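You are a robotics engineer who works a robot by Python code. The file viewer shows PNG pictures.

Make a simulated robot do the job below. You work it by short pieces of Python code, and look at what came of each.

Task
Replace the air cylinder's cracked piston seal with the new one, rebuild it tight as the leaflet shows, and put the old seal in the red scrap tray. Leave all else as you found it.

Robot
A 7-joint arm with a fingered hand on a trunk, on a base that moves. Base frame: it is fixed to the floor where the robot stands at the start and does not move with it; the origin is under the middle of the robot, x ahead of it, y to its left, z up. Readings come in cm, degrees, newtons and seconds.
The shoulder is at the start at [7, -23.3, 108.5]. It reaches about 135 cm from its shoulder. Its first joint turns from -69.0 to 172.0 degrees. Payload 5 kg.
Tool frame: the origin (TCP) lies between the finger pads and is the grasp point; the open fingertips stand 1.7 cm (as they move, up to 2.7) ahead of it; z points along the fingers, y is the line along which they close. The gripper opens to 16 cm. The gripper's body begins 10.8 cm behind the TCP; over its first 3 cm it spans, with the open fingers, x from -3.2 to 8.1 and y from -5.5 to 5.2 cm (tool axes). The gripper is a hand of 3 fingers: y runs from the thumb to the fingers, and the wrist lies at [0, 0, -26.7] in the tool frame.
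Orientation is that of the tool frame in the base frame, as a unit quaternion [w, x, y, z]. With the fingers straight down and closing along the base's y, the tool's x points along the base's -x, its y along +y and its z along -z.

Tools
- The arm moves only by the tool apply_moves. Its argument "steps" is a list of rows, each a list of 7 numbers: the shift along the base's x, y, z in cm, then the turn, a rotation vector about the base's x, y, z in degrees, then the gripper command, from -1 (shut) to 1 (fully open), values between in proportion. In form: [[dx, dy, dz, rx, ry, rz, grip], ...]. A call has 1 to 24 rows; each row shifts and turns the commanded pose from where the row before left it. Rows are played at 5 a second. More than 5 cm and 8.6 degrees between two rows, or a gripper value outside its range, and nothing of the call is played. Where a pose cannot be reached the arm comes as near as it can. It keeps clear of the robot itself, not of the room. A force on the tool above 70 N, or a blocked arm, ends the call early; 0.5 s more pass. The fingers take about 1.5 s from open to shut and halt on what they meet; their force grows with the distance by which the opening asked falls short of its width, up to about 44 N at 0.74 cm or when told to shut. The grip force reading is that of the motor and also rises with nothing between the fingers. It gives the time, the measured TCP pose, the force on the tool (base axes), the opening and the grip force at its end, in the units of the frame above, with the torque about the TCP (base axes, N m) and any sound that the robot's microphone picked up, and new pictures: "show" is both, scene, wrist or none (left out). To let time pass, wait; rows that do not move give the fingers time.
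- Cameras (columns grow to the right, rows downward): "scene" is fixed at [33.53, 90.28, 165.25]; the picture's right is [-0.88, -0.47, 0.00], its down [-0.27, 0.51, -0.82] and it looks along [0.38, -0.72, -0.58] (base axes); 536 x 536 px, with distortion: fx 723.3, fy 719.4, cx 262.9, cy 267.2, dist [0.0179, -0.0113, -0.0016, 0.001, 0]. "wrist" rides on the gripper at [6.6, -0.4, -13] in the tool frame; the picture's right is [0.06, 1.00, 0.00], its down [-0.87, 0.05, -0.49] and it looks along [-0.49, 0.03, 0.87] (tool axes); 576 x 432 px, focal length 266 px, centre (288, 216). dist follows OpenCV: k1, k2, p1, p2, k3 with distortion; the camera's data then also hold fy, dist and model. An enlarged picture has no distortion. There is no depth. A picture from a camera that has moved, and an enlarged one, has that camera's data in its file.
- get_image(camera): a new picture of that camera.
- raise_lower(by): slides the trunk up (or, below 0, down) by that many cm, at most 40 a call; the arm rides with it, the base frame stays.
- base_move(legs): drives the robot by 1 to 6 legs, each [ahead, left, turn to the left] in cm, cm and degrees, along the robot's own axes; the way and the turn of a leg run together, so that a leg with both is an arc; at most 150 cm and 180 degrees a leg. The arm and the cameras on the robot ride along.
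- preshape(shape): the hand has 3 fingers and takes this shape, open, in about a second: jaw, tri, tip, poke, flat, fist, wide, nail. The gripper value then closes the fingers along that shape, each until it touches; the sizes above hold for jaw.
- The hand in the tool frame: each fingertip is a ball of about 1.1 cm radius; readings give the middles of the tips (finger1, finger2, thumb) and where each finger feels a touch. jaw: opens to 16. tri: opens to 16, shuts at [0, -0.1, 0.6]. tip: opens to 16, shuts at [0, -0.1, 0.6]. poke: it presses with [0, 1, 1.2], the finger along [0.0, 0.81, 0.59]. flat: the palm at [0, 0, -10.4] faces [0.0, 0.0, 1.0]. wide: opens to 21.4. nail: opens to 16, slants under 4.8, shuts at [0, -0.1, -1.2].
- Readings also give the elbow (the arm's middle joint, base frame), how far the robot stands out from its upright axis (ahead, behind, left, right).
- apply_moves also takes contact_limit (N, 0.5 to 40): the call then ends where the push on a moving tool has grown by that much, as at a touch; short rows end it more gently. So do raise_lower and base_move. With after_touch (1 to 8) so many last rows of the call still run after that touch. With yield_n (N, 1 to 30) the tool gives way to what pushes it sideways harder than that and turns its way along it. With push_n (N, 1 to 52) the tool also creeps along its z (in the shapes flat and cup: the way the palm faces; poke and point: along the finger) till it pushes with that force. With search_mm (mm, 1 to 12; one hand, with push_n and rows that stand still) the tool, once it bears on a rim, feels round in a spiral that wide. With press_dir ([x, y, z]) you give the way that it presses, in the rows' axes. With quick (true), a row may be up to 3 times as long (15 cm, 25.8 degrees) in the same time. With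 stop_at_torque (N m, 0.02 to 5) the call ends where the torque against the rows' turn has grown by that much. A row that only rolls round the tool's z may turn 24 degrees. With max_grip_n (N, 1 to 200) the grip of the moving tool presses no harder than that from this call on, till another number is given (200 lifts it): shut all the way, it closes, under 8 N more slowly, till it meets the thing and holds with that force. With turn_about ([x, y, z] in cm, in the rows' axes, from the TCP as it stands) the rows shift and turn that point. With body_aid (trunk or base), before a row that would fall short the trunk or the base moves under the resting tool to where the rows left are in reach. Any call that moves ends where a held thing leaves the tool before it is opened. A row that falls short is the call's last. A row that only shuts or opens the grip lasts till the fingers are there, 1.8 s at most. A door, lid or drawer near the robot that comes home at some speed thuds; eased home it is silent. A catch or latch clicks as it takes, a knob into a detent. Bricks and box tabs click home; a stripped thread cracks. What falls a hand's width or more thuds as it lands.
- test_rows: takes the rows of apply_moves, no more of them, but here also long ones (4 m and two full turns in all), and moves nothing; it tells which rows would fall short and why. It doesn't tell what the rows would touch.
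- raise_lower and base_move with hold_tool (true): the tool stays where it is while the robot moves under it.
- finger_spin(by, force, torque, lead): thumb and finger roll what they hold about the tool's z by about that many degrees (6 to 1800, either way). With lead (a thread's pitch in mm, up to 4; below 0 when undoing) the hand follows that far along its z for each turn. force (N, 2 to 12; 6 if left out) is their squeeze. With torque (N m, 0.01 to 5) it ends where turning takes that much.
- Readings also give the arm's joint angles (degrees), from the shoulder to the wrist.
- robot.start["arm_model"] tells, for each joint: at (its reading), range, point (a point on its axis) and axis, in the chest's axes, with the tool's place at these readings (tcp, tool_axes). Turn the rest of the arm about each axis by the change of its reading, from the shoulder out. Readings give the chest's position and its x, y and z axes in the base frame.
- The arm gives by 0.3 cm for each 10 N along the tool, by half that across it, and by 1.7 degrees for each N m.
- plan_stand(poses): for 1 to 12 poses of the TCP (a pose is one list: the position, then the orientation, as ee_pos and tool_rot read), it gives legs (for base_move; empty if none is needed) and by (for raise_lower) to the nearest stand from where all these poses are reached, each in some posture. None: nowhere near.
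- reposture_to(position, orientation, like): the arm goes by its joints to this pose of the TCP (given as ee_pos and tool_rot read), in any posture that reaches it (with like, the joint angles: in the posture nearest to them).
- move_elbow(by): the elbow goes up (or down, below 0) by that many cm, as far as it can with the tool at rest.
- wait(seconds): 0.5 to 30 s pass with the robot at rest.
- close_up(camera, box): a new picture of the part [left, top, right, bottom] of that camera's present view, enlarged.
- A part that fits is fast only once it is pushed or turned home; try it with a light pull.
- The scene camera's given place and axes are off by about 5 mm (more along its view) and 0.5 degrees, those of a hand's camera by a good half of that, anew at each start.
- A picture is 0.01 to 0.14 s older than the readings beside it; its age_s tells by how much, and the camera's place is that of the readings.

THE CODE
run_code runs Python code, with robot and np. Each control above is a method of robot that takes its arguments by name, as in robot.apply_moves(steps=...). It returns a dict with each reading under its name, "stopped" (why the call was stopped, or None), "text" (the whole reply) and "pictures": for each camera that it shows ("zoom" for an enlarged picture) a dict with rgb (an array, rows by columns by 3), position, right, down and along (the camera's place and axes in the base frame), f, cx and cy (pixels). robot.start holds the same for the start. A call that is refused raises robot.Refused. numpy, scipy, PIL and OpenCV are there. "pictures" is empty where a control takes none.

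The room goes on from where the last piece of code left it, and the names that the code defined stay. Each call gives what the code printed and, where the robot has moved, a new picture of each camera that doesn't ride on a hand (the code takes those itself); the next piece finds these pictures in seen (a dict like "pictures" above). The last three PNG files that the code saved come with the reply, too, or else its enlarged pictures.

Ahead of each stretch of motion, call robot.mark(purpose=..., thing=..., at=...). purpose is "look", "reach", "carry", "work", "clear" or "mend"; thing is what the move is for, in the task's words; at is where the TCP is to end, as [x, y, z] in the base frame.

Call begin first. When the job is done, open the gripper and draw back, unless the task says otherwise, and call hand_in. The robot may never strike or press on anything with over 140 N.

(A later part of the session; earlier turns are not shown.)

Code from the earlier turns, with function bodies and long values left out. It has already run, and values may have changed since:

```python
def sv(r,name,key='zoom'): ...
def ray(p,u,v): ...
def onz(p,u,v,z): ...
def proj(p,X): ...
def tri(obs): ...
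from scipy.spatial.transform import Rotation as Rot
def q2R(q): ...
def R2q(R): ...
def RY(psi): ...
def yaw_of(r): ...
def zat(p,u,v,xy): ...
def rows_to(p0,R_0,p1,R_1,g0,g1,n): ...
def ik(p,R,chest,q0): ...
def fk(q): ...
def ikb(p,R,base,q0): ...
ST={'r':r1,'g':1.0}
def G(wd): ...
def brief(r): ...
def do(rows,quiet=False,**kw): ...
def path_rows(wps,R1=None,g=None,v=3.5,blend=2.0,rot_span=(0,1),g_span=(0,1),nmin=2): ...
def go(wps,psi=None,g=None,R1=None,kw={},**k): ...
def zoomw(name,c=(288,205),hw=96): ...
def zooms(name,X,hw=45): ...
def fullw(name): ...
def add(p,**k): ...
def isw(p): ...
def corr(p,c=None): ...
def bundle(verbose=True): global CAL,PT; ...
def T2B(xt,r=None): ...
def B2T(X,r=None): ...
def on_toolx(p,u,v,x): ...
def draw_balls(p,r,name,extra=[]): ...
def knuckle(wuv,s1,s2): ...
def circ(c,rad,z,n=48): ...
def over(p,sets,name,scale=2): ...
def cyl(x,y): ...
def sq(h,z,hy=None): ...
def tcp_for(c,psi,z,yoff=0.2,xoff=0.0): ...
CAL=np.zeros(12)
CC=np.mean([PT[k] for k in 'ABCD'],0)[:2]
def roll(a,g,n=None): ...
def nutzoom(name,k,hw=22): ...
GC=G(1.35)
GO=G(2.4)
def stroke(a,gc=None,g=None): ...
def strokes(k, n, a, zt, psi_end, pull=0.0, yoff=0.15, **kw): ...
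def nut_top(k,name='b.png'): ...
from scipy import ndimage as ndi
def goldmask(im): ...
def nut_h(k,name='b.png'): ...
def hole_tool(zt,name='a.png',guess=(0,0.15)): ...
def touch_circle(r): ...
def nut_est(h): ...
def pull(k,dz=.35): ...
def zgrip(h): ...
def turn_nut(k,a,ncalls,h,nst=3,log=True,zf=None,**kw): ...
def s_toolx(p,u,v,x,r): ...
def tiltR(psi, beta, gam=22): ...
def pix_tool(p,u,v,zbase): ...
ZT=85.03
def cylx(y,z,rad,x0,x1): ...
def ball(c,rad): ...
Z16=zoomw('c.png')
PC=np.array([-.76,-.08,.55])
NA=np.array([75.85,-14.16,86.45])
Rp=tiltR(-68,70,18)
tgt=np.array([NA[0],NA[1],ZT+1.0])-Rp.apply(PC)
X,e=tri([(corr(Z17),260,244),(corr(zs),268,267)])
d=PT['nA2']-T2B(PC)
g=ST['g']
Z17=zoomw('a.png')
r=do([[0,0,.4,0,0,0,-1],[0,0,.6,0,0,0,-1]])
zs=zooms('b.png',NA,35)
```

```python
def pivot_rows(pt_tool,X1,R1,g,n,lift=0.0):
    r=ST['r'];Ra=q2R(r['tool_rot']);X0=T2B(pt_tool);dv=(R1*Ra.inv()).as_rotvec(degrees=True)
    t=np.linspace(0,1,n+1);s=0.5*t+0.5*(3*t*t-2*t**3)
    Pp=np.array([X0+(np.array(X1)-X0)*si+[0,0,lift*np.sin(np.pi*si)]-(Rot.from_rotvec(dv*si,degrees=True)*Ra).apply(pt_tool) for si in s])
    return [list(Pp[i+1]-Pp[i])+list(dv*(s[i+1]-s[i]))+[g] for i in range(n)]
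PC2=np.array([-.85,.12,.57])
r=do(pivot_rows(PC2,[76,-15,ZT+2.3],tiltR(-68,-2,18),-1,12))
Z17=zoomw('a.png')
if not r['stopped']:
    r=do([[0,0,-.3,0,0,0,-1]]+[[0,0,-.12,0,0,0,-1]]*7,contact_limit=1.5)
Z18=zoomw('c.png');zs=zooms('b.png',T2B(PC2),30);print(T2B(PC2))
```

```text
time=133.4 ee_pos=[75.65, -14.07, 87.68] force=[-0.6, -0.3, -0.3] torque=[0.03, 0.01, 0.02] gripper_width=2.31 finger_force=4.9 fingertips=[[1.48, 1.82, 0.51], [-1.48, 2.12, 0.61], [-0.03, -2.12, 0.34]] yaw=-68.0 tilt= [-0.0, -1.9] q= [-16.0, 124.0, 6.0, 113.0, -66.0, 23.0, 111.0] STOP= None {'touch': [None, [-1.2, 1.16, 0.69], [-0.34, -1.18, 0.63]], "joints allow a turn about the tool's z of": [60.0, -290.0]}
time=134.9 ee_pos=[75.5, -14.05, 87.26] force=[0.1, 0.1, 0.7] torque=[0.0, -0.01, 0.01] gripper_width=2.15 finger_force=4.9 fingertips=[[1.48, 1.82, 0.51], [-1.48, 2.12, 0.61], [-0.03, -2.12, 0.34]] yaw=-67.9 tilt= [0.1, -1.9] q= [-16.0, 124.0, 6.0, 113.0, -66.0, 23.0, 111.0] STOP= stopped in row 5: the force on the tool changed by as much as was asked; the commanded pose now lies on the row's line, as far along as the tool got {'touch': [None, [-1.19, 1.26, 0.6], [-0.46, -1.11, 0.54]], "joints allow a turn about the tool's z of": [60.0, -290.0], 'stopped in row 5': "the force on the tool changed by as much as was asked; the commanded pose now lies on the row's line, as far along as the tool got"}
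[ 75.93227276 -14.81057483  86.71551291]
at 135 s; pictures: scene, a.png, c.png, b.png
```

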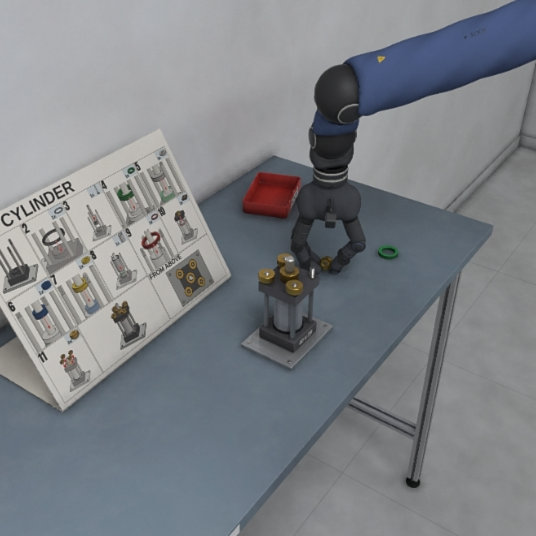

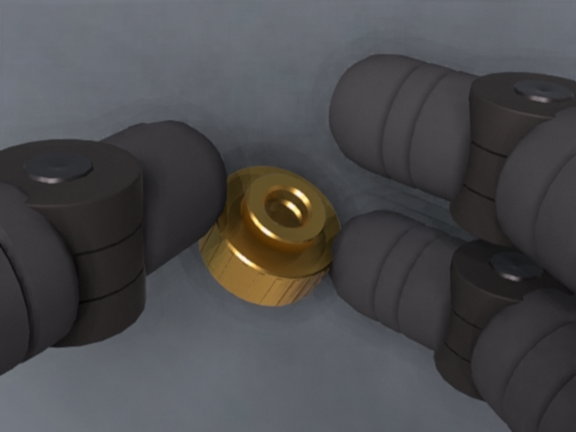

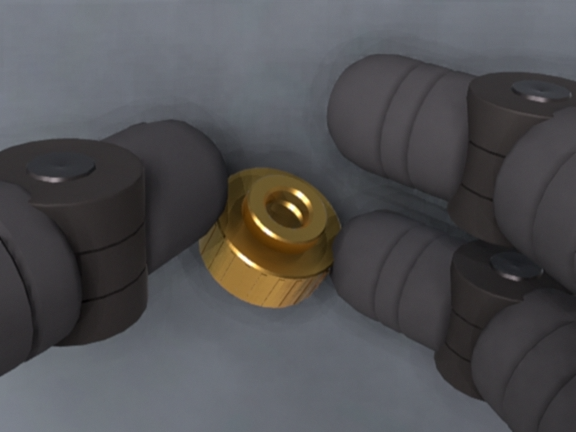

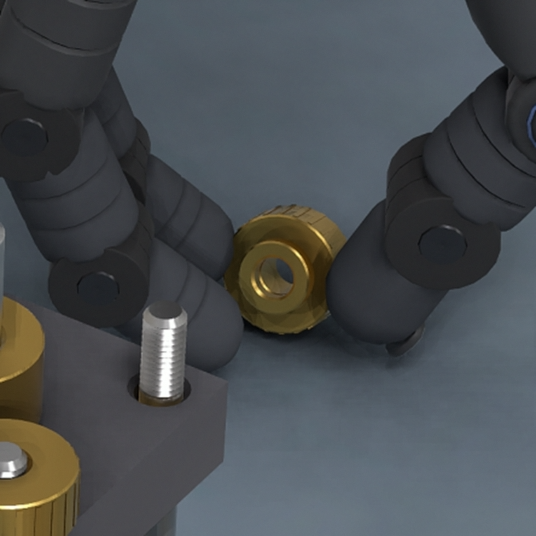

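```python
fw=np.array([np.cos(np.radians(93)),np.sin(np.radians(93)),0])
rows=[[*(fw*.25+[0,0,-.13]),0,0,0,-1],[*(fw*.25+[0,0,-.15]),0,0,0,-1],[*(fw*.3+[0,0,-.08]),0,0,0,-1]]
r=do(rows,contact_limit=7)
Z17=zoomw('a.png');zs=zooms('b.png',T2B(PC2),30)
```

```text
time=136.0 ee_pos=[75.48, -13.38, 86.82] force=[-0.2, -0.4, 0.9] torque=[-0.01, 0.0, -0.01] gripper_width=2.1 finger_force=5.4 fingertips=[[1.48, 1.82, 0.51], [-1.48, 2.12, 0.61], [0.05, -1.99, 0.42]] yaw=-67.9 tilt= [0.1, -1.9] q= [-17.0, 124.0, 7.0, 114.0, -66.0, 23.0, 112.0] STOP= None {'touch': [None, [-1.29, 1.2, 0.6], [-0.52, -1.15, 0.42]], "joints allow a turn about the tool's z of": [60.0, -290.0]}
at 136 s; pictures: scene, a.png, b.png
```

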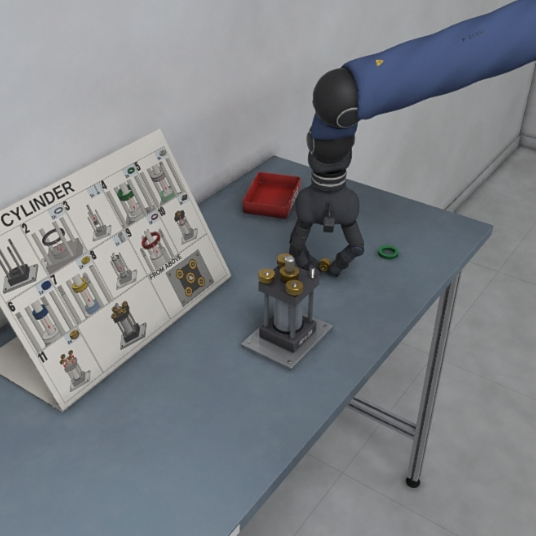

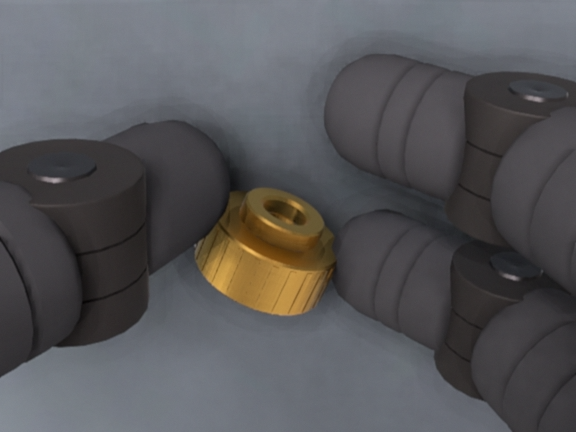

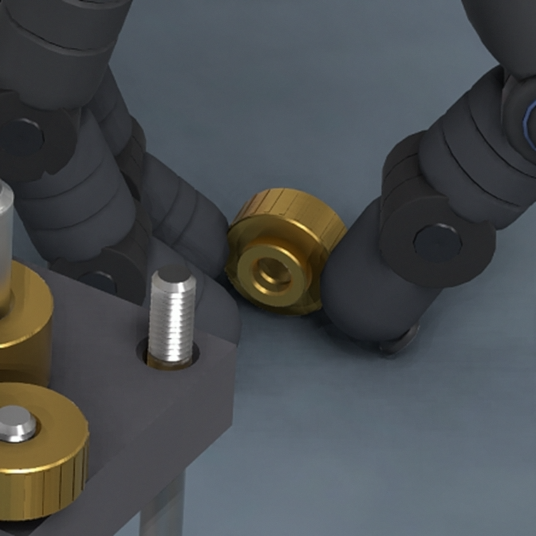

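```python
rows=[[*(fw*.28+[0,0,-.05]),0,0,0,-1],[*(fw*.28+[0,0,-.06]),0,0,0,-1],[*(fw*.25+[0,0,-.08]),0,0,0,-1]]
r=do(rows,contact_limit=8)
Z17=zoomw('a.png');zs=zooms('b.png',T2B(PC2),30)
```

```text
time=137.1 ee_pos=[75.31, -12.46, 86.8] force=[-0.9, -1.4, 5.0] torque=[-0.03, 0.11, 0.01] gripper_width=2.1 finger_force=4.5 fingertips=[[1.48, 1.82, 0.51], [-1.48, 2.12, 0.61], [-0.02, -2.1, 0.45]] yaw=-68.0 tilt= [-0.0, -1.9] q= [-18.0, 124.0, 8.0, 114.0, -66.0, 23.0, 113.0] STOP= None {'touch': [[2.12, 1.57, 1.74], [-1.29, 1.17, 0.62], [0.31, -2.1, 1.36]], "joints allow a turn about the tool's z of": [60.0, -290.0]}
at 137 s; pictures: scene, a.png, b.png
```

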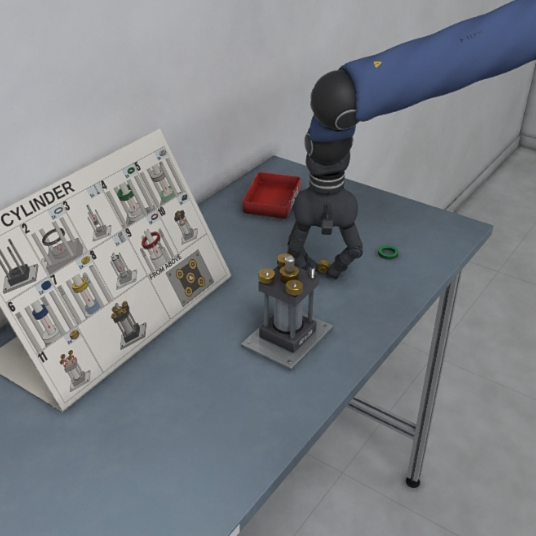

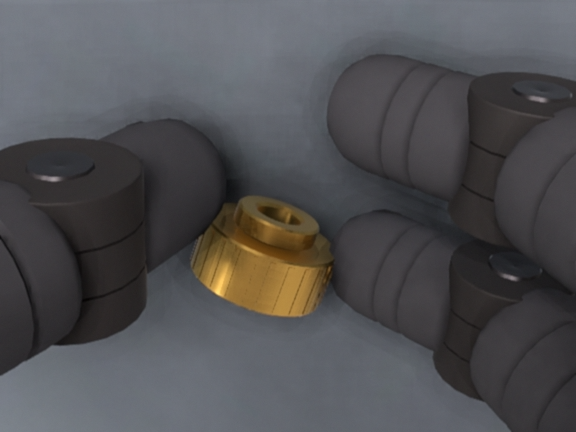

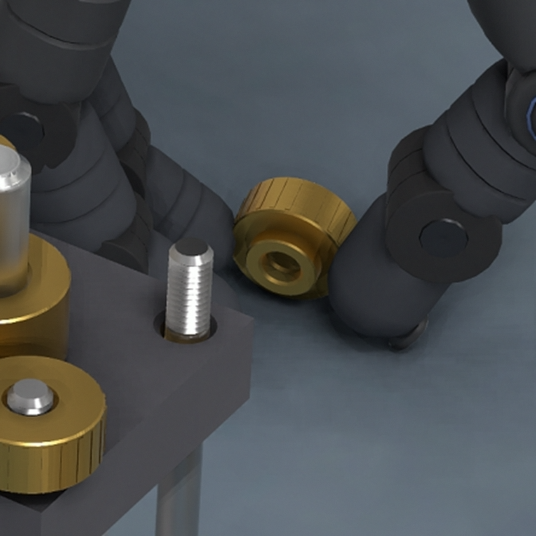

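```python
rows=[[*(fw*.5+[0,0,.08]),0,0,0,G(2.9)],[*(fw*.1+[0,0,.1]),0,0,0,G(3.6)],[0,0,0,0,0,0,G(3.6)],[0,0,0,0,0,0,G(3.6)]]
r=do(rows)
Z17=zoomw('a.png');zs=zooms('b.png',T2B(PC2),30)
```

```text
time=138.3 ee_pos=[75.39, -11.84, 86.88] force=[-1.9, -0.7, 4.3] torque=[0.1, -0.05, -0.01] gripper_width=4.06 finger_force=0.0 fingertips=[[1.46, 2.94, 0.57], [-1.5, 3.25, 0.59], [0.03, -3.36, 0.51]] yaw=-68.0 tilt= [0.1, -1.7] q= [-18.0, 124.0, 8.0, 115.0, -65.0, 23.0, 114.0] STOP= None {'mean force': [-0.5, -0.38, 3.2], 'touch': [[2.04, 2.8, 1.8], [-0.84, 3.08, 1.87], None], "joints allow a turn about the tool's z of": [60.0, -290.0]}
at 138 s; pictures: scene, a.png, b.png
```

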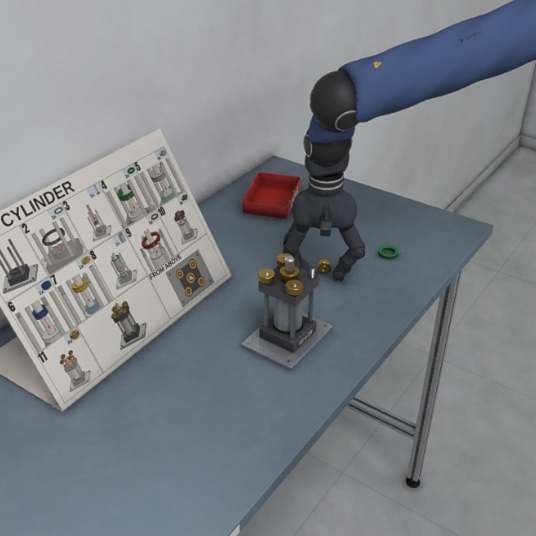

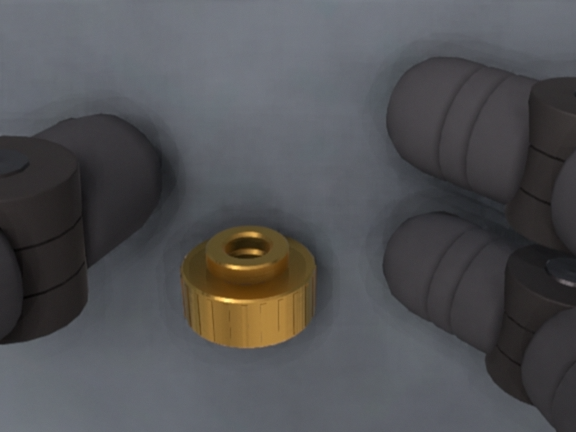

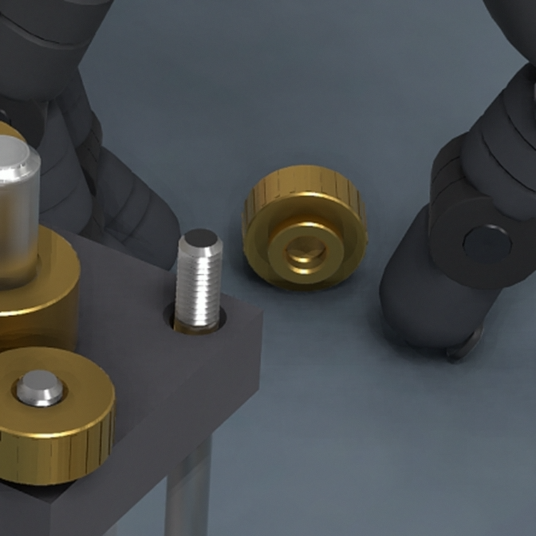

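```python
X,e=tri([(corr(Z17),247.5,246),(corr(zs),305,253)]);h_=B2T(X);print(X,e,h_)
R=q2R(ST['r']['tool_rot']);ex=R.apply([1,0,0]);ex[2]=0;ey=R.apply([0,1,0]);ey[2]=0
p0=np.array(ST['r']['ee_pos']);xf=h_[0]-1.4
dx=xf-1.5;dy=h_[1]+3.36
a=p0+ex*dx*1.05+[0,0,1.0];b=p0+ex*dx+ey*dy+[0,0,1.0]
r=go([a,b],psi=-68,blend=.7,v=1.2)
Z18=zoomw('c.png')
print(B2T(X))
```

```text
[ 75.33108908 -13.5611843   86.28992917] [0.02, 0.02] [-1.55613958 -0.69376927  0.64128253]
time=140.4 ee_pos=[79.55, -15.04, 87.67] force=[0.7, 0.7, 0.4] torque=[0.01, -0.01, -0.01] gripper_width=3.61 finger_force=0.1 fingertips=[[1.5, 2.95, 0.67], [-1.46, 2.88, 0.73], [0.05, -3.01, 0.55]] yaw=-67.8 tilt= [-0.1, -0.5] q= [-21.0, 126.0, 9.0, 107.0, -65.0, 26.0, 108.0] STOP= None {"joints allow a turn about the tool's z of": [60.0, -290.0]}
[ 2.9725134  -3.34263923  1.37172437]
at 140 s; pictures: scene, c.png
```

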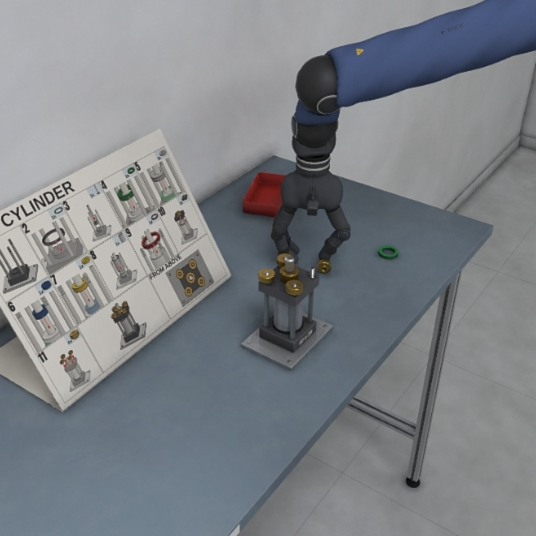

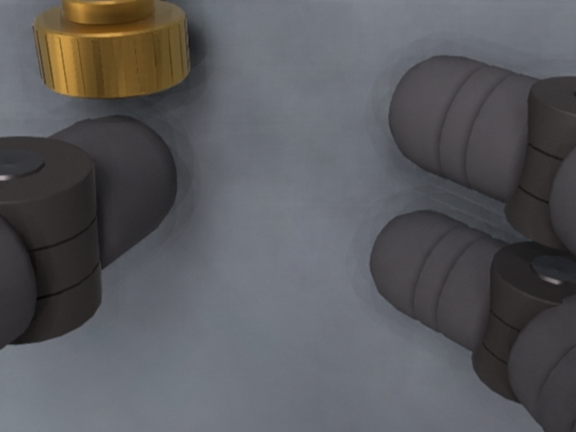

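```python
g=ST['g']
r=do([[*(ex*.45-ey*.25+[0,0,.25]),0,0,0,g]]+[[*(ex*.42),0,0,0,g]]*3)
F18=fullw('c.png');zs=zooms('b.png',[74.8,-12,86],30)
```

```text
time=141.4 ee_pos=[78.72, -13.57, 88.14] force=[-0.5, 0.2, 0.7] torque=[-0.01, 0.01, -0.01] gripper_width=3.61 finger_force=0.0 fingertips=[[1.5, 2.95, 0.67], [-1.46, 2.88, 0.73], [0.05, -3.01, 0.55]] yaw=-67.8 tilt= [0.1, -0.5] q= [-20.0, 126.0, 9.0, 109.0, -65.0, 26.0, 110.0] STOP= None {"joints allow a turn about the tool's z of": [60.0, -290.0]}
at 142 s; pictures: scene, c.png, b.png
```

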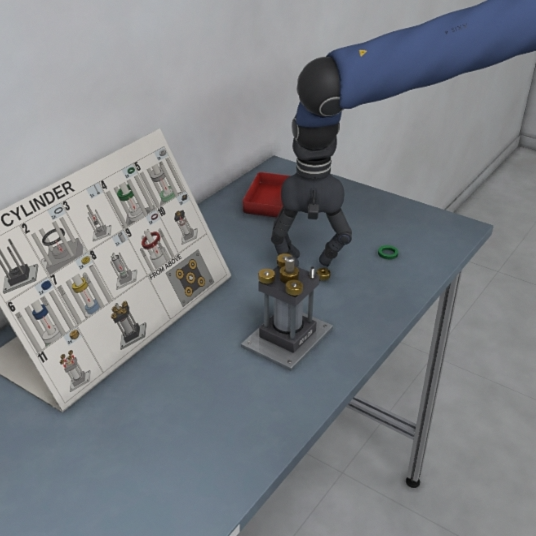

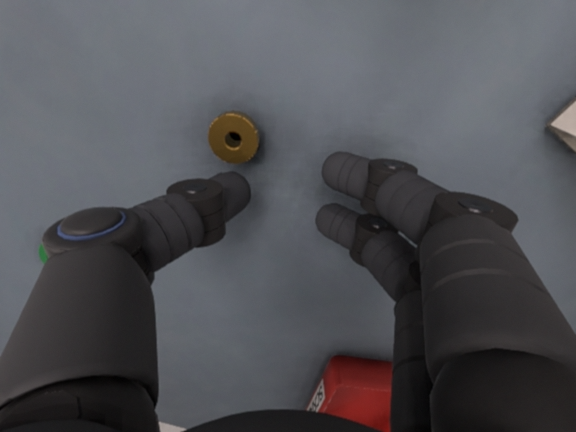

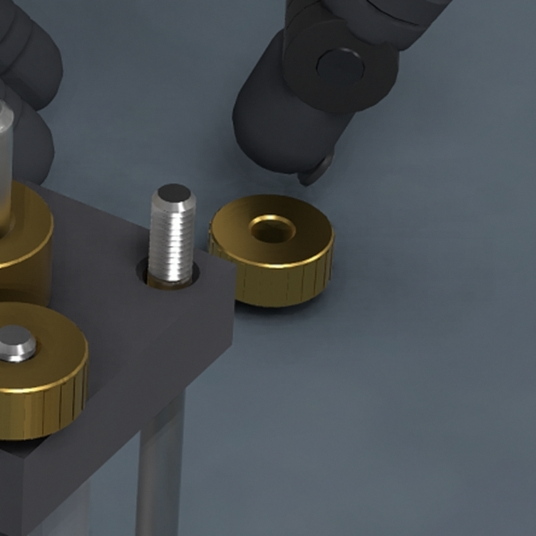

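```python
SPOT=dict(A=onz(corr(zs),272,229,ZT+1.4)[:2],C=(84.5,19),B=(67,21),D=(83,-10));print(SPOT)
PSI=dict(A=57.2,C=18.0,B=-32.8,D=-72.0);SW=45.5
def approach(k,psi,via,zt=101.9):
    t=tcp_for(PT[k],PSI[k],zt,.16)
    robot.mark(purpose='reach',thing='nut',at=[float(t[0]),float(t[1]),99.46])
    return go(via+[[t[0],t[1],105.5],t],psi=psi,g=G(2.6),blend=3.5,v=3.5,rot_span=(0.1,.85),g_span=(0.2,.6))
r=approach('C',PSI['C']-SW/2+3,[[79,-12,99],[78.5,-4,105.5]])
Z20=zoomw('a.png');over(Z20,[np.vstack([circ(PT[k],1.3,99.1) for k in 'BCD']),circ(CC,1.5,99.2)],'a.png',1);print(B2T(PT['C']))
```

```text
{'A': array([ 75.08305876, -12.61087789]), 'C': (84.5, 19), 'B': (67, 21), 'D': (83, -10)}
time=144.8 ee_pos=[76.13, 8.39, 101.73] force=[0.3, 0.0, 0.3] torque=[-0.01, -0.01, 0.02] gripper_width=2.81 finger_force=0.2 fingertips=[[1.5, 2.37, 0.53], [-1.5, 2.36, 0.6], [0.01, -2.64, 0.51]] yaw=-1.9 tilt= [-0.5, 0.2] q= [-20.0, 138.0, 28.0, 117.0, -66.0, 38.0, 66.0] STOP= None {"joints allow a turn about the tool's z of": [110.0, -240.0]}
[-0.1827944  -0.04682417  2.54992517]
at 145 s; pictures: scene, a.png
```

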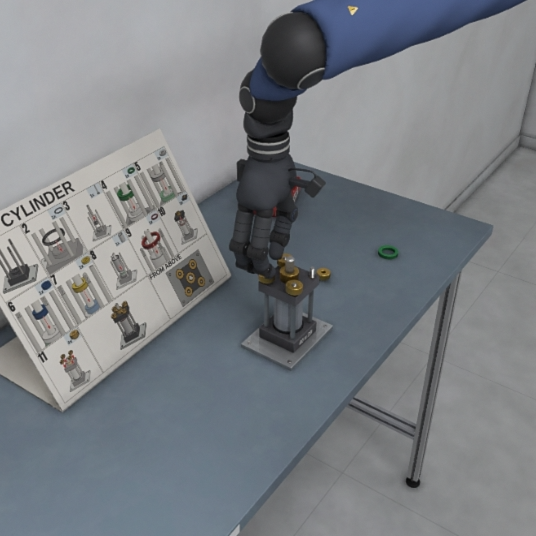

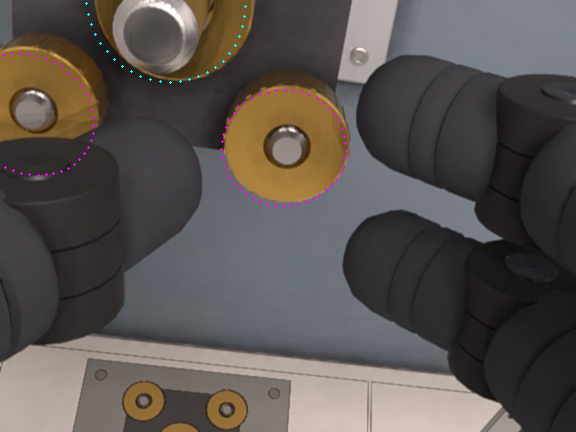

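```python
add(Z20,C=(287,149),D=(33,110),rod=(152,35),s3=(359,56));bundle(False)
print({k:PT[k].round(2).tolist() for k in ['A','B','C','D','rod']},CAL.round(2))
def down_on_nut(k,psi,z=99.46):
    t=tcp_for(PT[k],PSI[k],z,.16)
    r=go([t],psi=psi,g=G(2.4),nmin=4,kw=dict(contact_limit=6));return r
r=down_on_nut('C',PSI['C']-SW/2)
if not r['stopped']:
    robot.mark(purpose='work',thing='second nut',at=list(r['ee_pos']))
    r=do([[0,0,0,0,0,0,GC]],max_grip_n=14);print(touch_circle(r))
    r=do(roll(SW,GC,4),stop_at_torque=0.6);print(touch_circle(r))
Z20=zoomw('a.png');zs=nutzoom('b.png','C')
```

```text
{'A': [70.43, 3.92, 99.17], 'B': [71.13, 9.09, 99.18], 'C': [76.27, 8.41, 99.13], 'D': [75.59, 3.22, 99.1], 'rod': [73.37, 6.13, 101.46]} [-0.43  0.02  0.1  -0.78 -0.18  0.27  0.34  0.2   0.15 -0.05  0.35 -0.  ]
time=146.2 ee_pos=[76.49, 8.16, 99.51] force=[0.2, 1.0, 0.8] torque=[0.0, 0.03, 0.05] gripper_width=2.36 finger_force=0.1 fingertips=[[1.48, 2.31, 0.66], [-1.53, 2.19, 0.71], [-0.02, -2.41, 0.37]] yaw=-4.6 tilt= [-0.0, -0.1] q= [-22.0, 138.0, 28.0, 118.0, -64.0, 36.0, 69.0] STOP= None {'touch': [None, None, [0.3, -3.57, 0.46]], "joints allow a turn about the tool's z of": [100.0, -240.0]}
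time=147.3 ee_pos=[76.47, 8.15, 99.48] force=[-0.3, 1.3, 0.4] torque=[-0.03, -0.01, 0.02] gripper_width=1.88 finger_force=9.5 fingertips=[[1.48, 1.87, 0.64], [-1.49, 1.59, 0.58], [0.02, -2.02, 0.39]] yaw=-4.6 tilt= [-0.0, -0.1] q= [-22.0, 138.0, 28.0, 118.0, -64.0, 36.0, 69.0] STOP= None {'mean force': [-0.07, 0.9, -0.06], 'touch': [[0.94, 1.3, 0.63], [-0.84, 1.04, 0.63], [0.25, -1.03, 0.57]], "joints allow a turn about the tool's z of": [100.0, -240.0]}
[0.1833745  0.25689768 1.2886212 ]
time=148.5 ee_pos=[76.56, 8.21, 99.52] force=[1.8, 5.8, 0.6] torque=[0.04, -0.01, -0.04] gripper_width=1.64 finger_force=13.9 fingertips=[[1.48, 1.87, 0.64], [-1.48, 1.57, 0.49], [-0.02, -1.74, 0.41]] yaw=41.0 tilt= [0.1, 0.0] q= [-22.0, 137.0, 28.0, 118.0, -64.0, 36.0, 24.0] STOP= None {'touch': [[0.98, 1.28, 0.67], [-0.91, 1.11, 0.49], [0.07, -0.84, 0.49]], "joints allow a turn about the tool's z of": [150.0, -200.0]}
[0.10654202 0.39962112 1.2401596 ]
at 149 s; pictures: scene, a.png, b.png
```

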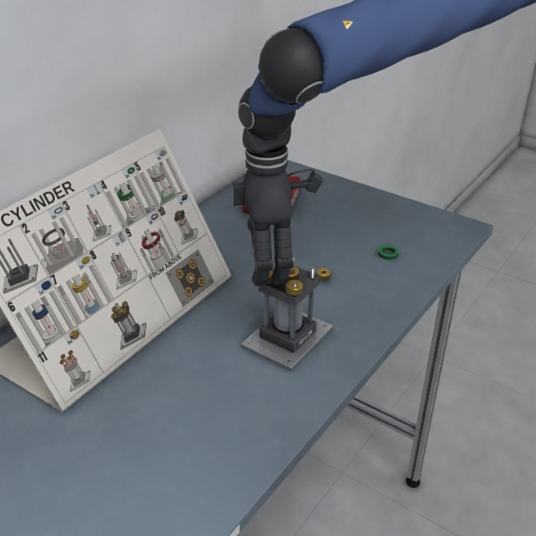

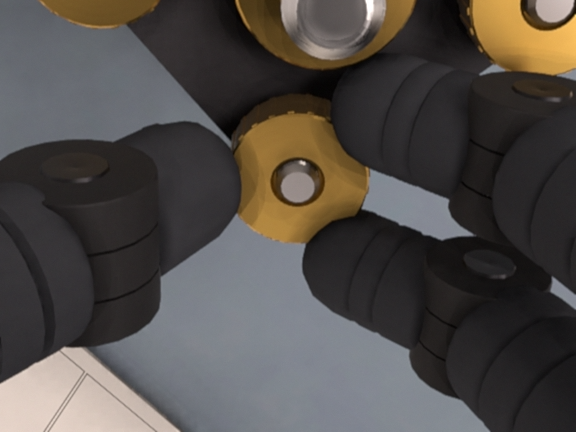

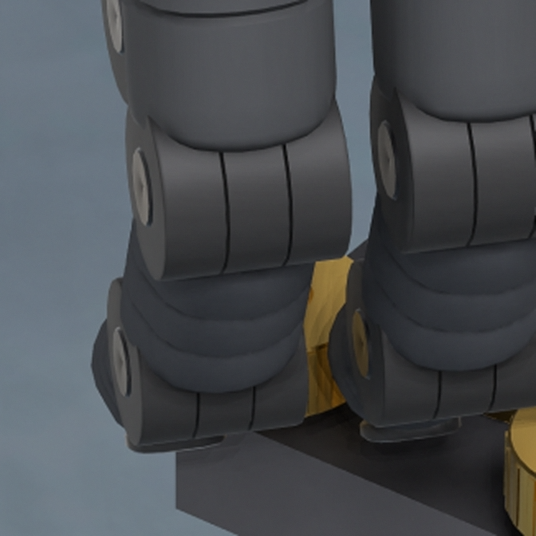

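```python
def turn_nut(k,a,nstrokes,h,z=99.46,log=True,**kw):
    s=np.sign(a);psi_end=PSI[k]+a/2;first=True
    while nstrokes>0:
        nst=min(3,nstrokes);nstrokes-=nst
        r=ST['r'];e,al=nut_est(h);want=np.array([-0.066*s,0.16]);d=np.zeros(3)
        if e is not None:
            err=np.clip(e-want,-.3,.3)*(0.9 if first else 0.5)
            d=q2R(r['tool_rot']).apply([*err,0])
        d[2]=(0.9 if first else 0.5)*(z-r['ee_pos'][2]);first=False
        dpsi=(psi_end-yaw_of(r)+180)%360-180
        rows=[list(x) for j in range(nst) for x in stroke(a)];rows[0][:3]=d;rows[0][5]+=float(np.clip(dpsi*.5,-2,2))
        r=do(rows,quiet=True,**kw);h+=nst*a/360*.1
        if log: print(f"t={r['time']} h~{h:.2f} pos={r['ee_pos']} F={r['force']} Tz={r['torque'][2]} ff={r['finger_force']} yaw={yaw_of(r):.1f} est={np.round(al,2).tolist()} stop={r['stopped']}")
        if r['stopped']: break
    return h
h=turn_nut('C',SW,30,99.11,max_grip_n=14)
Z20=zoomw('a.png');zs=nutzoom('b.png','C')
```

```text
t=153.8 h~99.15 pos=[76.39, 8.06, 99.38] F=[6.0, 3.4, -0.9] Tz=-0.06 ff=14.4 yaw=40.7 est=[[0.07, 0.1], [0.11, 0.4]] stop=None
t=159.1 h~99.19 pos=[76.44, 8.15, 99.72] F=[3.7, 3.7, 1.6] Tz=-0.05 ff=14.2 yaw=41.0 est=[[-0.34, 0.3], [0.08, 0.38]] stop=None
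t=164.4 h~99.22 pos=[76.35, 8.02, 99.41] F=[3.8, -0.6, 1.1] Tz=-0.04 ff=13.9 yaw=40.9 est=[[-0.13, 0.24], [0.04, 0.29]] stop=None
t=170.5 h~99.26 pos=[76.36, 8.25, 99.48] F=[2.2, -1.7, 0.5] Tz=-0.09 ff=13.5 yaw=40.6 est=[[-0.16, 0.21], [0.12, 0.38]] stop=None
t=175.7 h~99.30 pos=[76.53, 8.32, 99.38] F=[3.7, 0.6, -1.2] Tz=-0.03 ff=13.9 yaw=40.6 est=[[-0.1, 0.06]] stop=None
t=181.0 h~99.34 pos=[76.34, 8.1, 99.36] F=[5.9, 0.7, 0.4] Tz=-0.1 ff=13.5 yaw=40.9 est=[[0.16, -0.01], [0.12, 0.3]] stop=None
t=187.1 h~99.38 pos=[76.39, 8.1, 99.38] F=[2.3, -1.3, 0.0] Tz=-0.07 ff=13.7 yaw=40.9 est=[[-0.23, 0.14]] stop=None
t=192.5 h~99.41 pos=[76.39, 8.16, 99.6] F=[4.5, -0.5, 0.2] Tz=-0.16 ff=14.2 yaw=40.7 est=[[-0.02, 0.22]] stop=None
t=198.4 h~99.45 pos=[76.27, 8.1, 99.58] F=[1.6, -0.6, 0.1] Tz=-0.02 ff=14.6 yaw=40.9 est=[[-0.15, 0.14]] stop=None
t=203.7 h~99.49 pos=[76.53, 8.24, 99.39] F=[2.6, 2.0, 0.3] Tz=-0.15 ff=14.1 yaw=41.0 est=[[-0.25, -0.06], [-0.07, 0.31]] stop=None
at 204 s; pictures: scene, x.png, a.png, b.png
```

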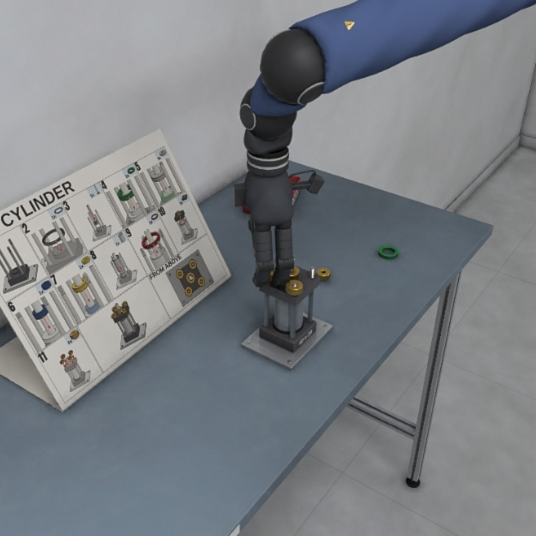

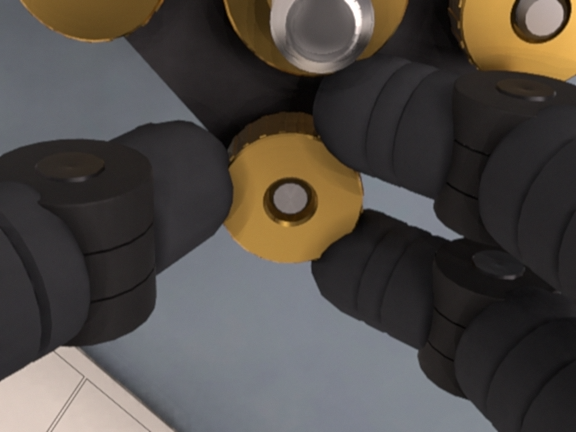

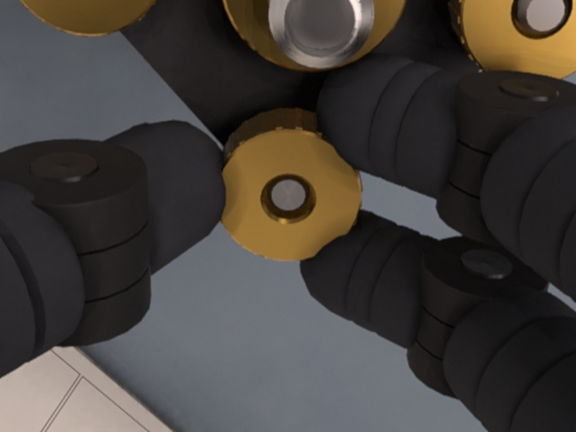

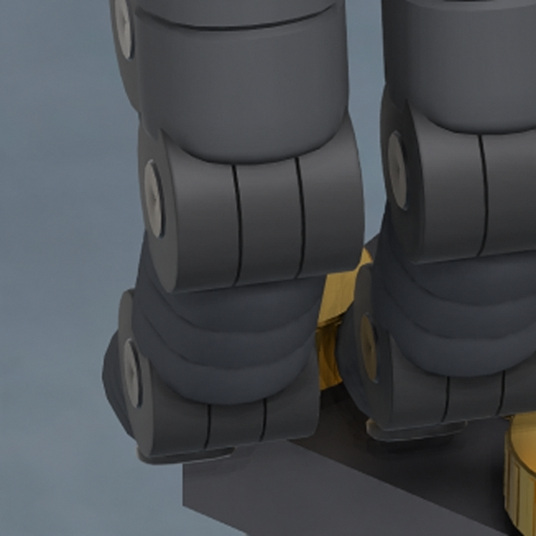

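```python
def last_stroke(k,a,back,z=99.5):
    r=ST['r'];e,al=nut_est(99.5);d=np.zeros(3)
    if e is not None: d=q2R(r['tool_rot']).apply([*(np.clip(e-[-.05,.16],-.2,.2)*.5),0])
    d[2]=.8*(z-r['ee_pos'][2])
    rows=[[*d,0,0,.5,GO]]+[[0,0,0,0,0,-(back+.5)*f,GO] for f in (.3,.42,.28)]+[[0,0,0,0,0,0,-1]]+[[0,0,0,0,0,a*f,-1] for f in (.3,.42,.28)]
    return do(rows,max_grip_n=5)
def hole_px(name):
    p=zoomw(name);g=ndi.binary_opening(goldmask(p['rgb']),iterations=1);holes=ndi.binary_fill_holes(g)&~g;lab,n=ndi.label(holes);best=None
    for i in range(1,n+1):
        yy,xx=np.nonzero(lab==i)
        if len(xx)<60: continue
        m=np.array([(xx.max()+xx.min())/2,(yy.max()+yy.min())/2]);dd=np.linalg.norm(m-[290,195])
        if best is None or dd<best[0]: best=(dd,m)
    return None if best is None else best[1]
r=last_stroke('C',41,45)
print(hole_px('a.png'))
r=do([[0,0,.15,0,0,0,-1],[0,0,.15,0,0,0,-1],[0,0,0,0,0,0,-1]])
print(hole_px('c.png'));zs=nutzoom('b.png','C')
```

```text
time=206.2 ee_pos=[76.46, 8.27, 99.59] force=[1.7, 1.5, 0.1] torque=[0.02, -0.04, -0.04] gripper_width=1.77 finger_force=4.9 fingertips=[[1.52, 1.66, 0.66], [-1.49, 1.75, 0.63], [0.02, -2.04, 0.38]] yaw=36.7 tilt= [0.2, 0.2] q= [-22.0, 137.0, 29.0, 118.0, -65.0, 36.0, 28.0] STOP= None {'touch': [[0.83, 0.95, 0.6], [-0.89, 1.24, 0.56], [-0.04, -1.08, 0.43]], "joints allow a turn about the tool's z of": [140.0, -200.0]}
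[289.  195.5]
time=207.2 ee_pos=[76.35, 8.21, 99.76] force=[1.0, 1.8, -2.1] torque=[0.02, 0.05, -0.03] gripper_width=1.75 finger_force=5.6 fingertips=[[1.52, 1.66, 0.66], [-1.49, 1.75, 0.63], [0.02, -2.04, 0.38]] yaw=36.5 tilt= [0.2, 0.2] q= [-22.0, 137.0, 29.0, 118.0, -66.0, 36.0, 28.0] STOP= None {'touch': [[0.88, 1.1, 0.68], [-0.85, 1.17, 0.56], [-0.05, -1.11, 0.35]], "joints allow a turn about the tool's z of": [140.0, -200.0]}
[290.5 191. ]
at 207 s; pictures: scene, a.png, c.png, b.png
```

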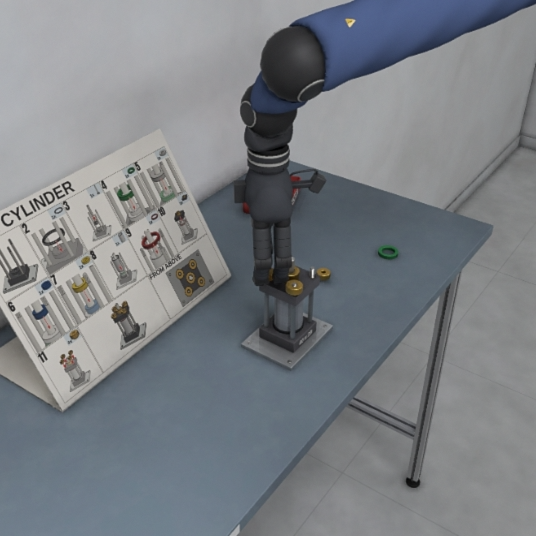

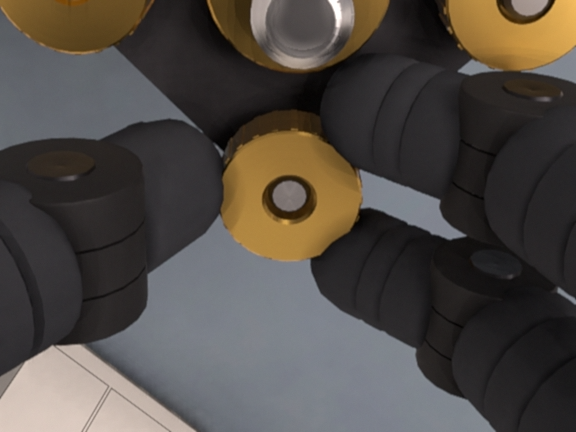

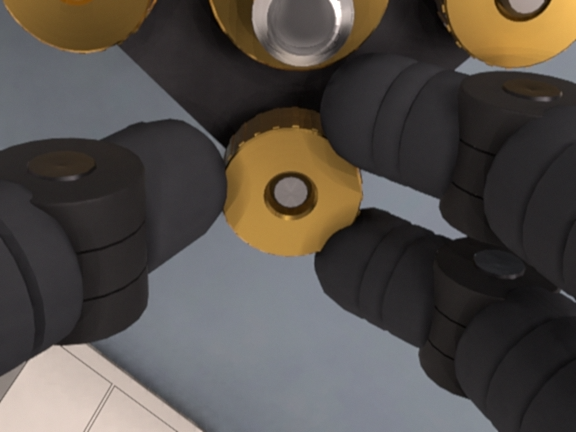

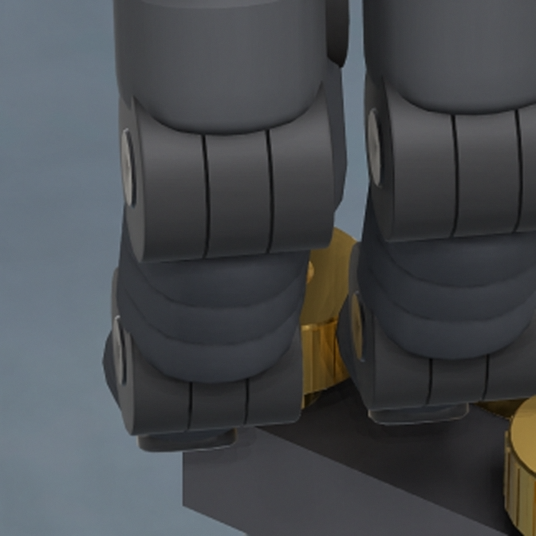

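```python
PSI=dict(A=57.2,C=16.7,B=-32.8,D=-73.3);SW=43
h=turn_nut('C',42,2,99.48,z=99.5,max_grip_n=14)
r=last_stroke('C',41,42)
a=hole_px('a.png')
r=do([[0,0,.15,0,0,0,-1],[0,0,.15,0,0,0,-1],[0,0,0,0,0,0,-1]])
print(a,hole_px('c.png'));zs=nutzoom('b.png','C')
```

```text
t=210.8 h~99.50 pos=[76.26, 8.24, 99.62] F=[2.2, 0.6, 0.5] Tz=-0.12 ff=13.7 yaw=37.2 est=[[-0.08, 0.08], [-0.02, 0.18]] stop=None
time=213.2 ee_pos=[76.4, 8.07, 99.59] force=[1.6, -1.0, 0.3] torque=[0.0, 0.0, -0.11] gripper_width=1.64 finger_force=4.9 fingertips=[[1.47, 1.85, 0.68], [-1.56, 1.81, 0.57], [0.0, -1.97, 0.53]] yaw=36.5 tilt= [0.5, 0.2] q= [-22.0, 137.0, 29.0, 118.0, -65.0, 35.0, 28.0] STOP= None {'touch': [[0.93, 1.14, 0.64], [-0.93, 1.22, 0.57], [-0.11, -0.89, 0.49]], "joints allow a turn about the tool's z of": [140.0, -200.0]}
time=213.9 ee_pos=[76.45, 8.16, 99.72] force=[-0.5, 1.0, -1.0] torque=[0.02, 0.0, 0.0] gripper_width=1.6 finger_force=4.4 fingertips=[[1.47, 1.85, 0.68], [-1.44, 1.86, 0.55], [0.0, -1.97, 0.53]] yaw=36.5 tilt= [0.5, 0.0] q= [-22.0, 137.0, 29.0, 118.0, -65.0, 36.0, 28.0] STOP= None {'touch': [[0.89, 1.06, 0.56], [-0.93, 1.34, 0.61], [-0.09, -0.95, 0.5]], "joints allow a turn about the tool's z of": [140.0, -200.0]}
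[292. 197.] [293.5 193.5]
at 214 s; pictures: scene, a.png, c.png, b.png
```

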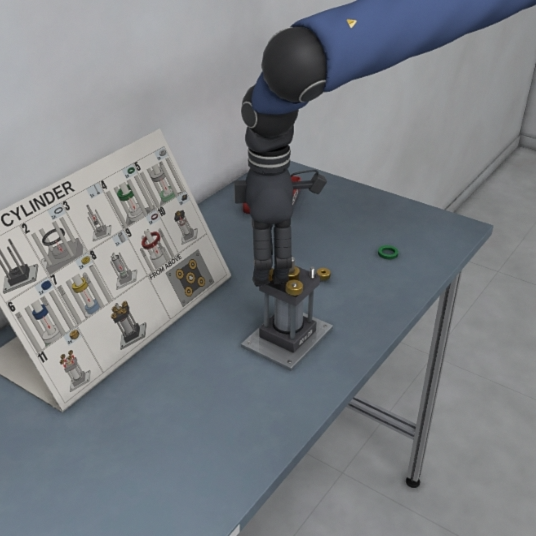

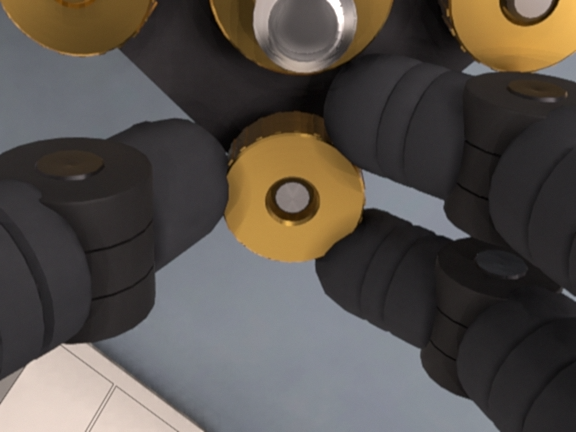

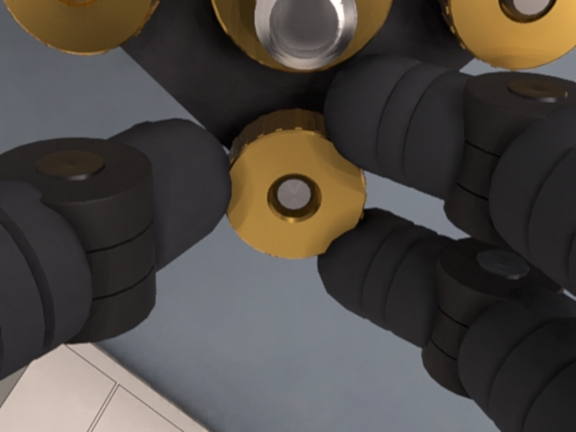

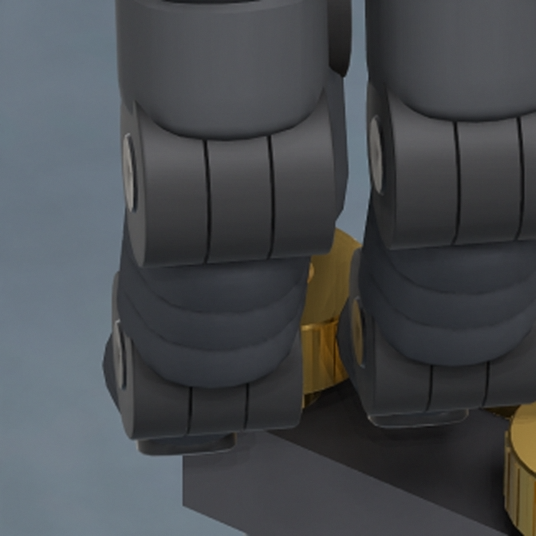

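```python
zs=nutzoom('b.png','C')
over(zs,[circ(PT['C'],1.3,99.1,120),circ(PT['C'],1.3,99.5,120),circ(PT['B'],1.3,99.1,120)],'b.png',2)
Zq=zoomw('a.png',c=(290,200),hw=40)
zq=zooms('c.png',[*CC,98],40)
```

```text
at 214 s; pictures: b.png, a.png, c.png
```

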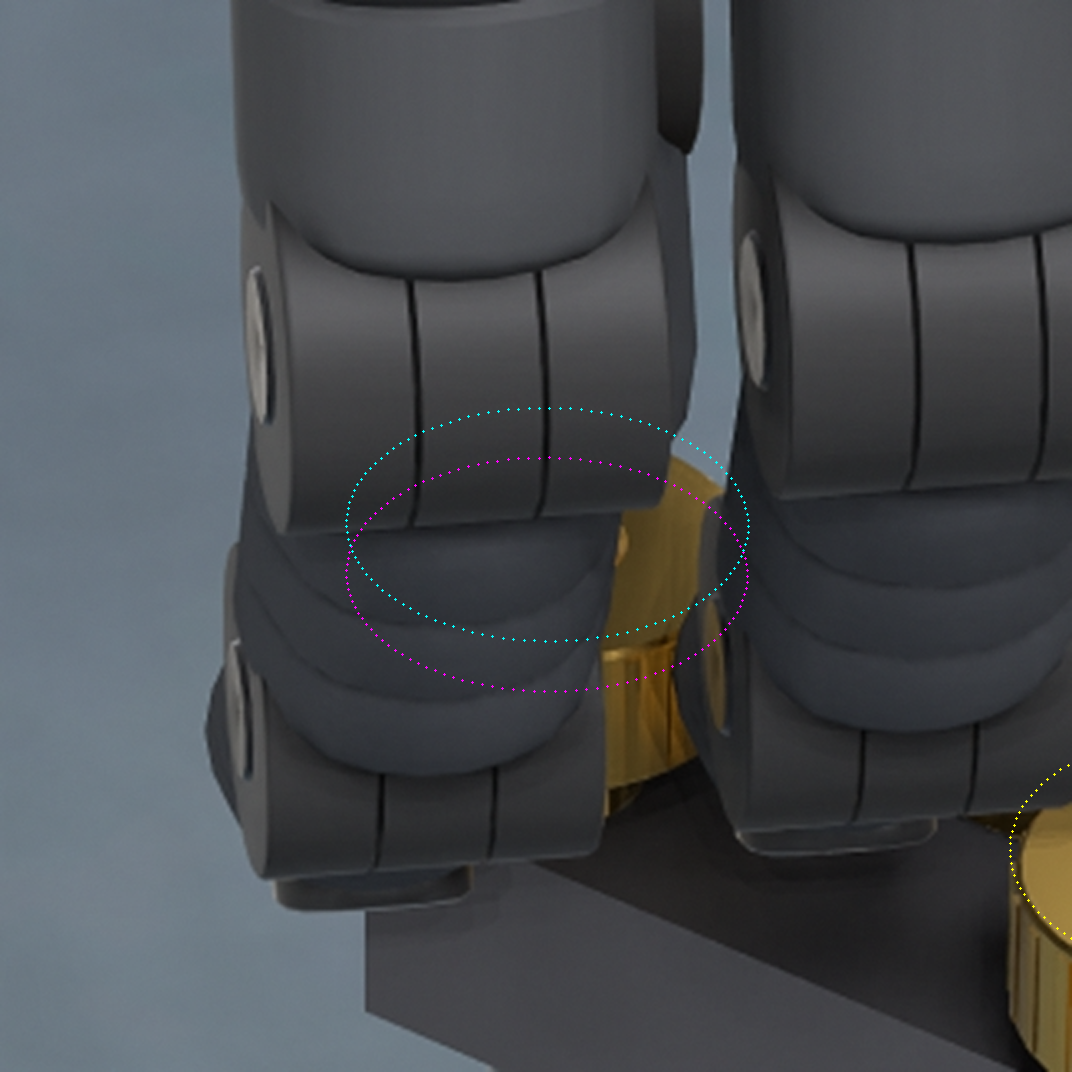

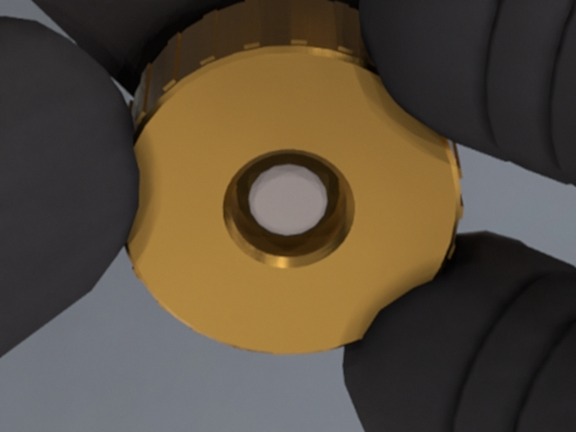

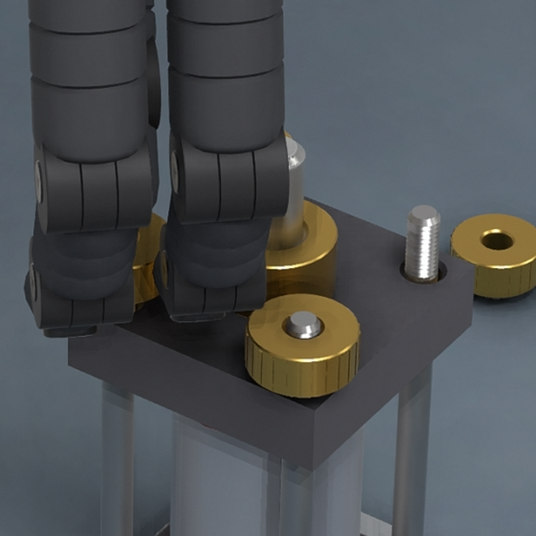

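```python
d=[0,0,99.42-ST['r']['ee_pos'][2]]
r=do([[*d,0,0,.5,GO]]+[[0,0,0,0,0,-41.5*f,GO] for f in (.3,.42,.28)]+[[0,0,0,0,0,0,GC]],max_grip_n=14)
Za=zoomw('a.png',c=(288,198),hw=40)
r=do([[0,0,0,0,0,41*f,GC] for f in (.3,.42,.28)])
Zb=zoomw('c.png',c=(288,198),hw=40)
zs=nutzoom('b.png','C')
```

```text
time=216.0 ee_pos=[76.31, 8.09, 99.55] force=[-0.8, -1.4, -0.4] torque=[0.02, -0.01, 0.0] gripper_width=1.82 finger_force=13.8 fingertips=[[1.47, 1.85, 0.68], [-1.51, 1.78, 0.6], [0.09, -1.84, 0.41]] yaw=-4.6 tilt= [0.3, -0.0] q= [-23.0, 135.0, 32.0, 118.0, -68.0, 35.0, 69.0] STOP= None {'touch': [[0.97, 1.26, 0.5], [-0.94, 1.25, 0.52], [-0.03, -0.93, 0.42]], "joints allow a turn about the tool's z of": [100.0, -240.0]}
time=217.0 ee_pos=[76.3, 8.12, 99.56] force=[1.5, -1.3, -0.4] torque=[0.04, -0.03, 0.0] gripper_width=1.78 finger_force=14.4 fingertips=[[1.5, 1.64, 0.55], [-1.51, 1.78, 0.6], [0.0, -1.94, 0.32]] yaw=36.7 tilt= [0.1, -0.1] q= [-22.0, 137.0, 29.0, 118.0, -66.0, 35.0, 28.0] STOP= None {'touch': [[0.92, 1.13, 0.53], [-0.95, 1.2, 0.44], [-0.09, -0.99, 0.41]], "joints allow a turn about the tool's z of": [140.0, -200.0]}
at 217 s; pictures: scene, a.png, c.png, b.png
```

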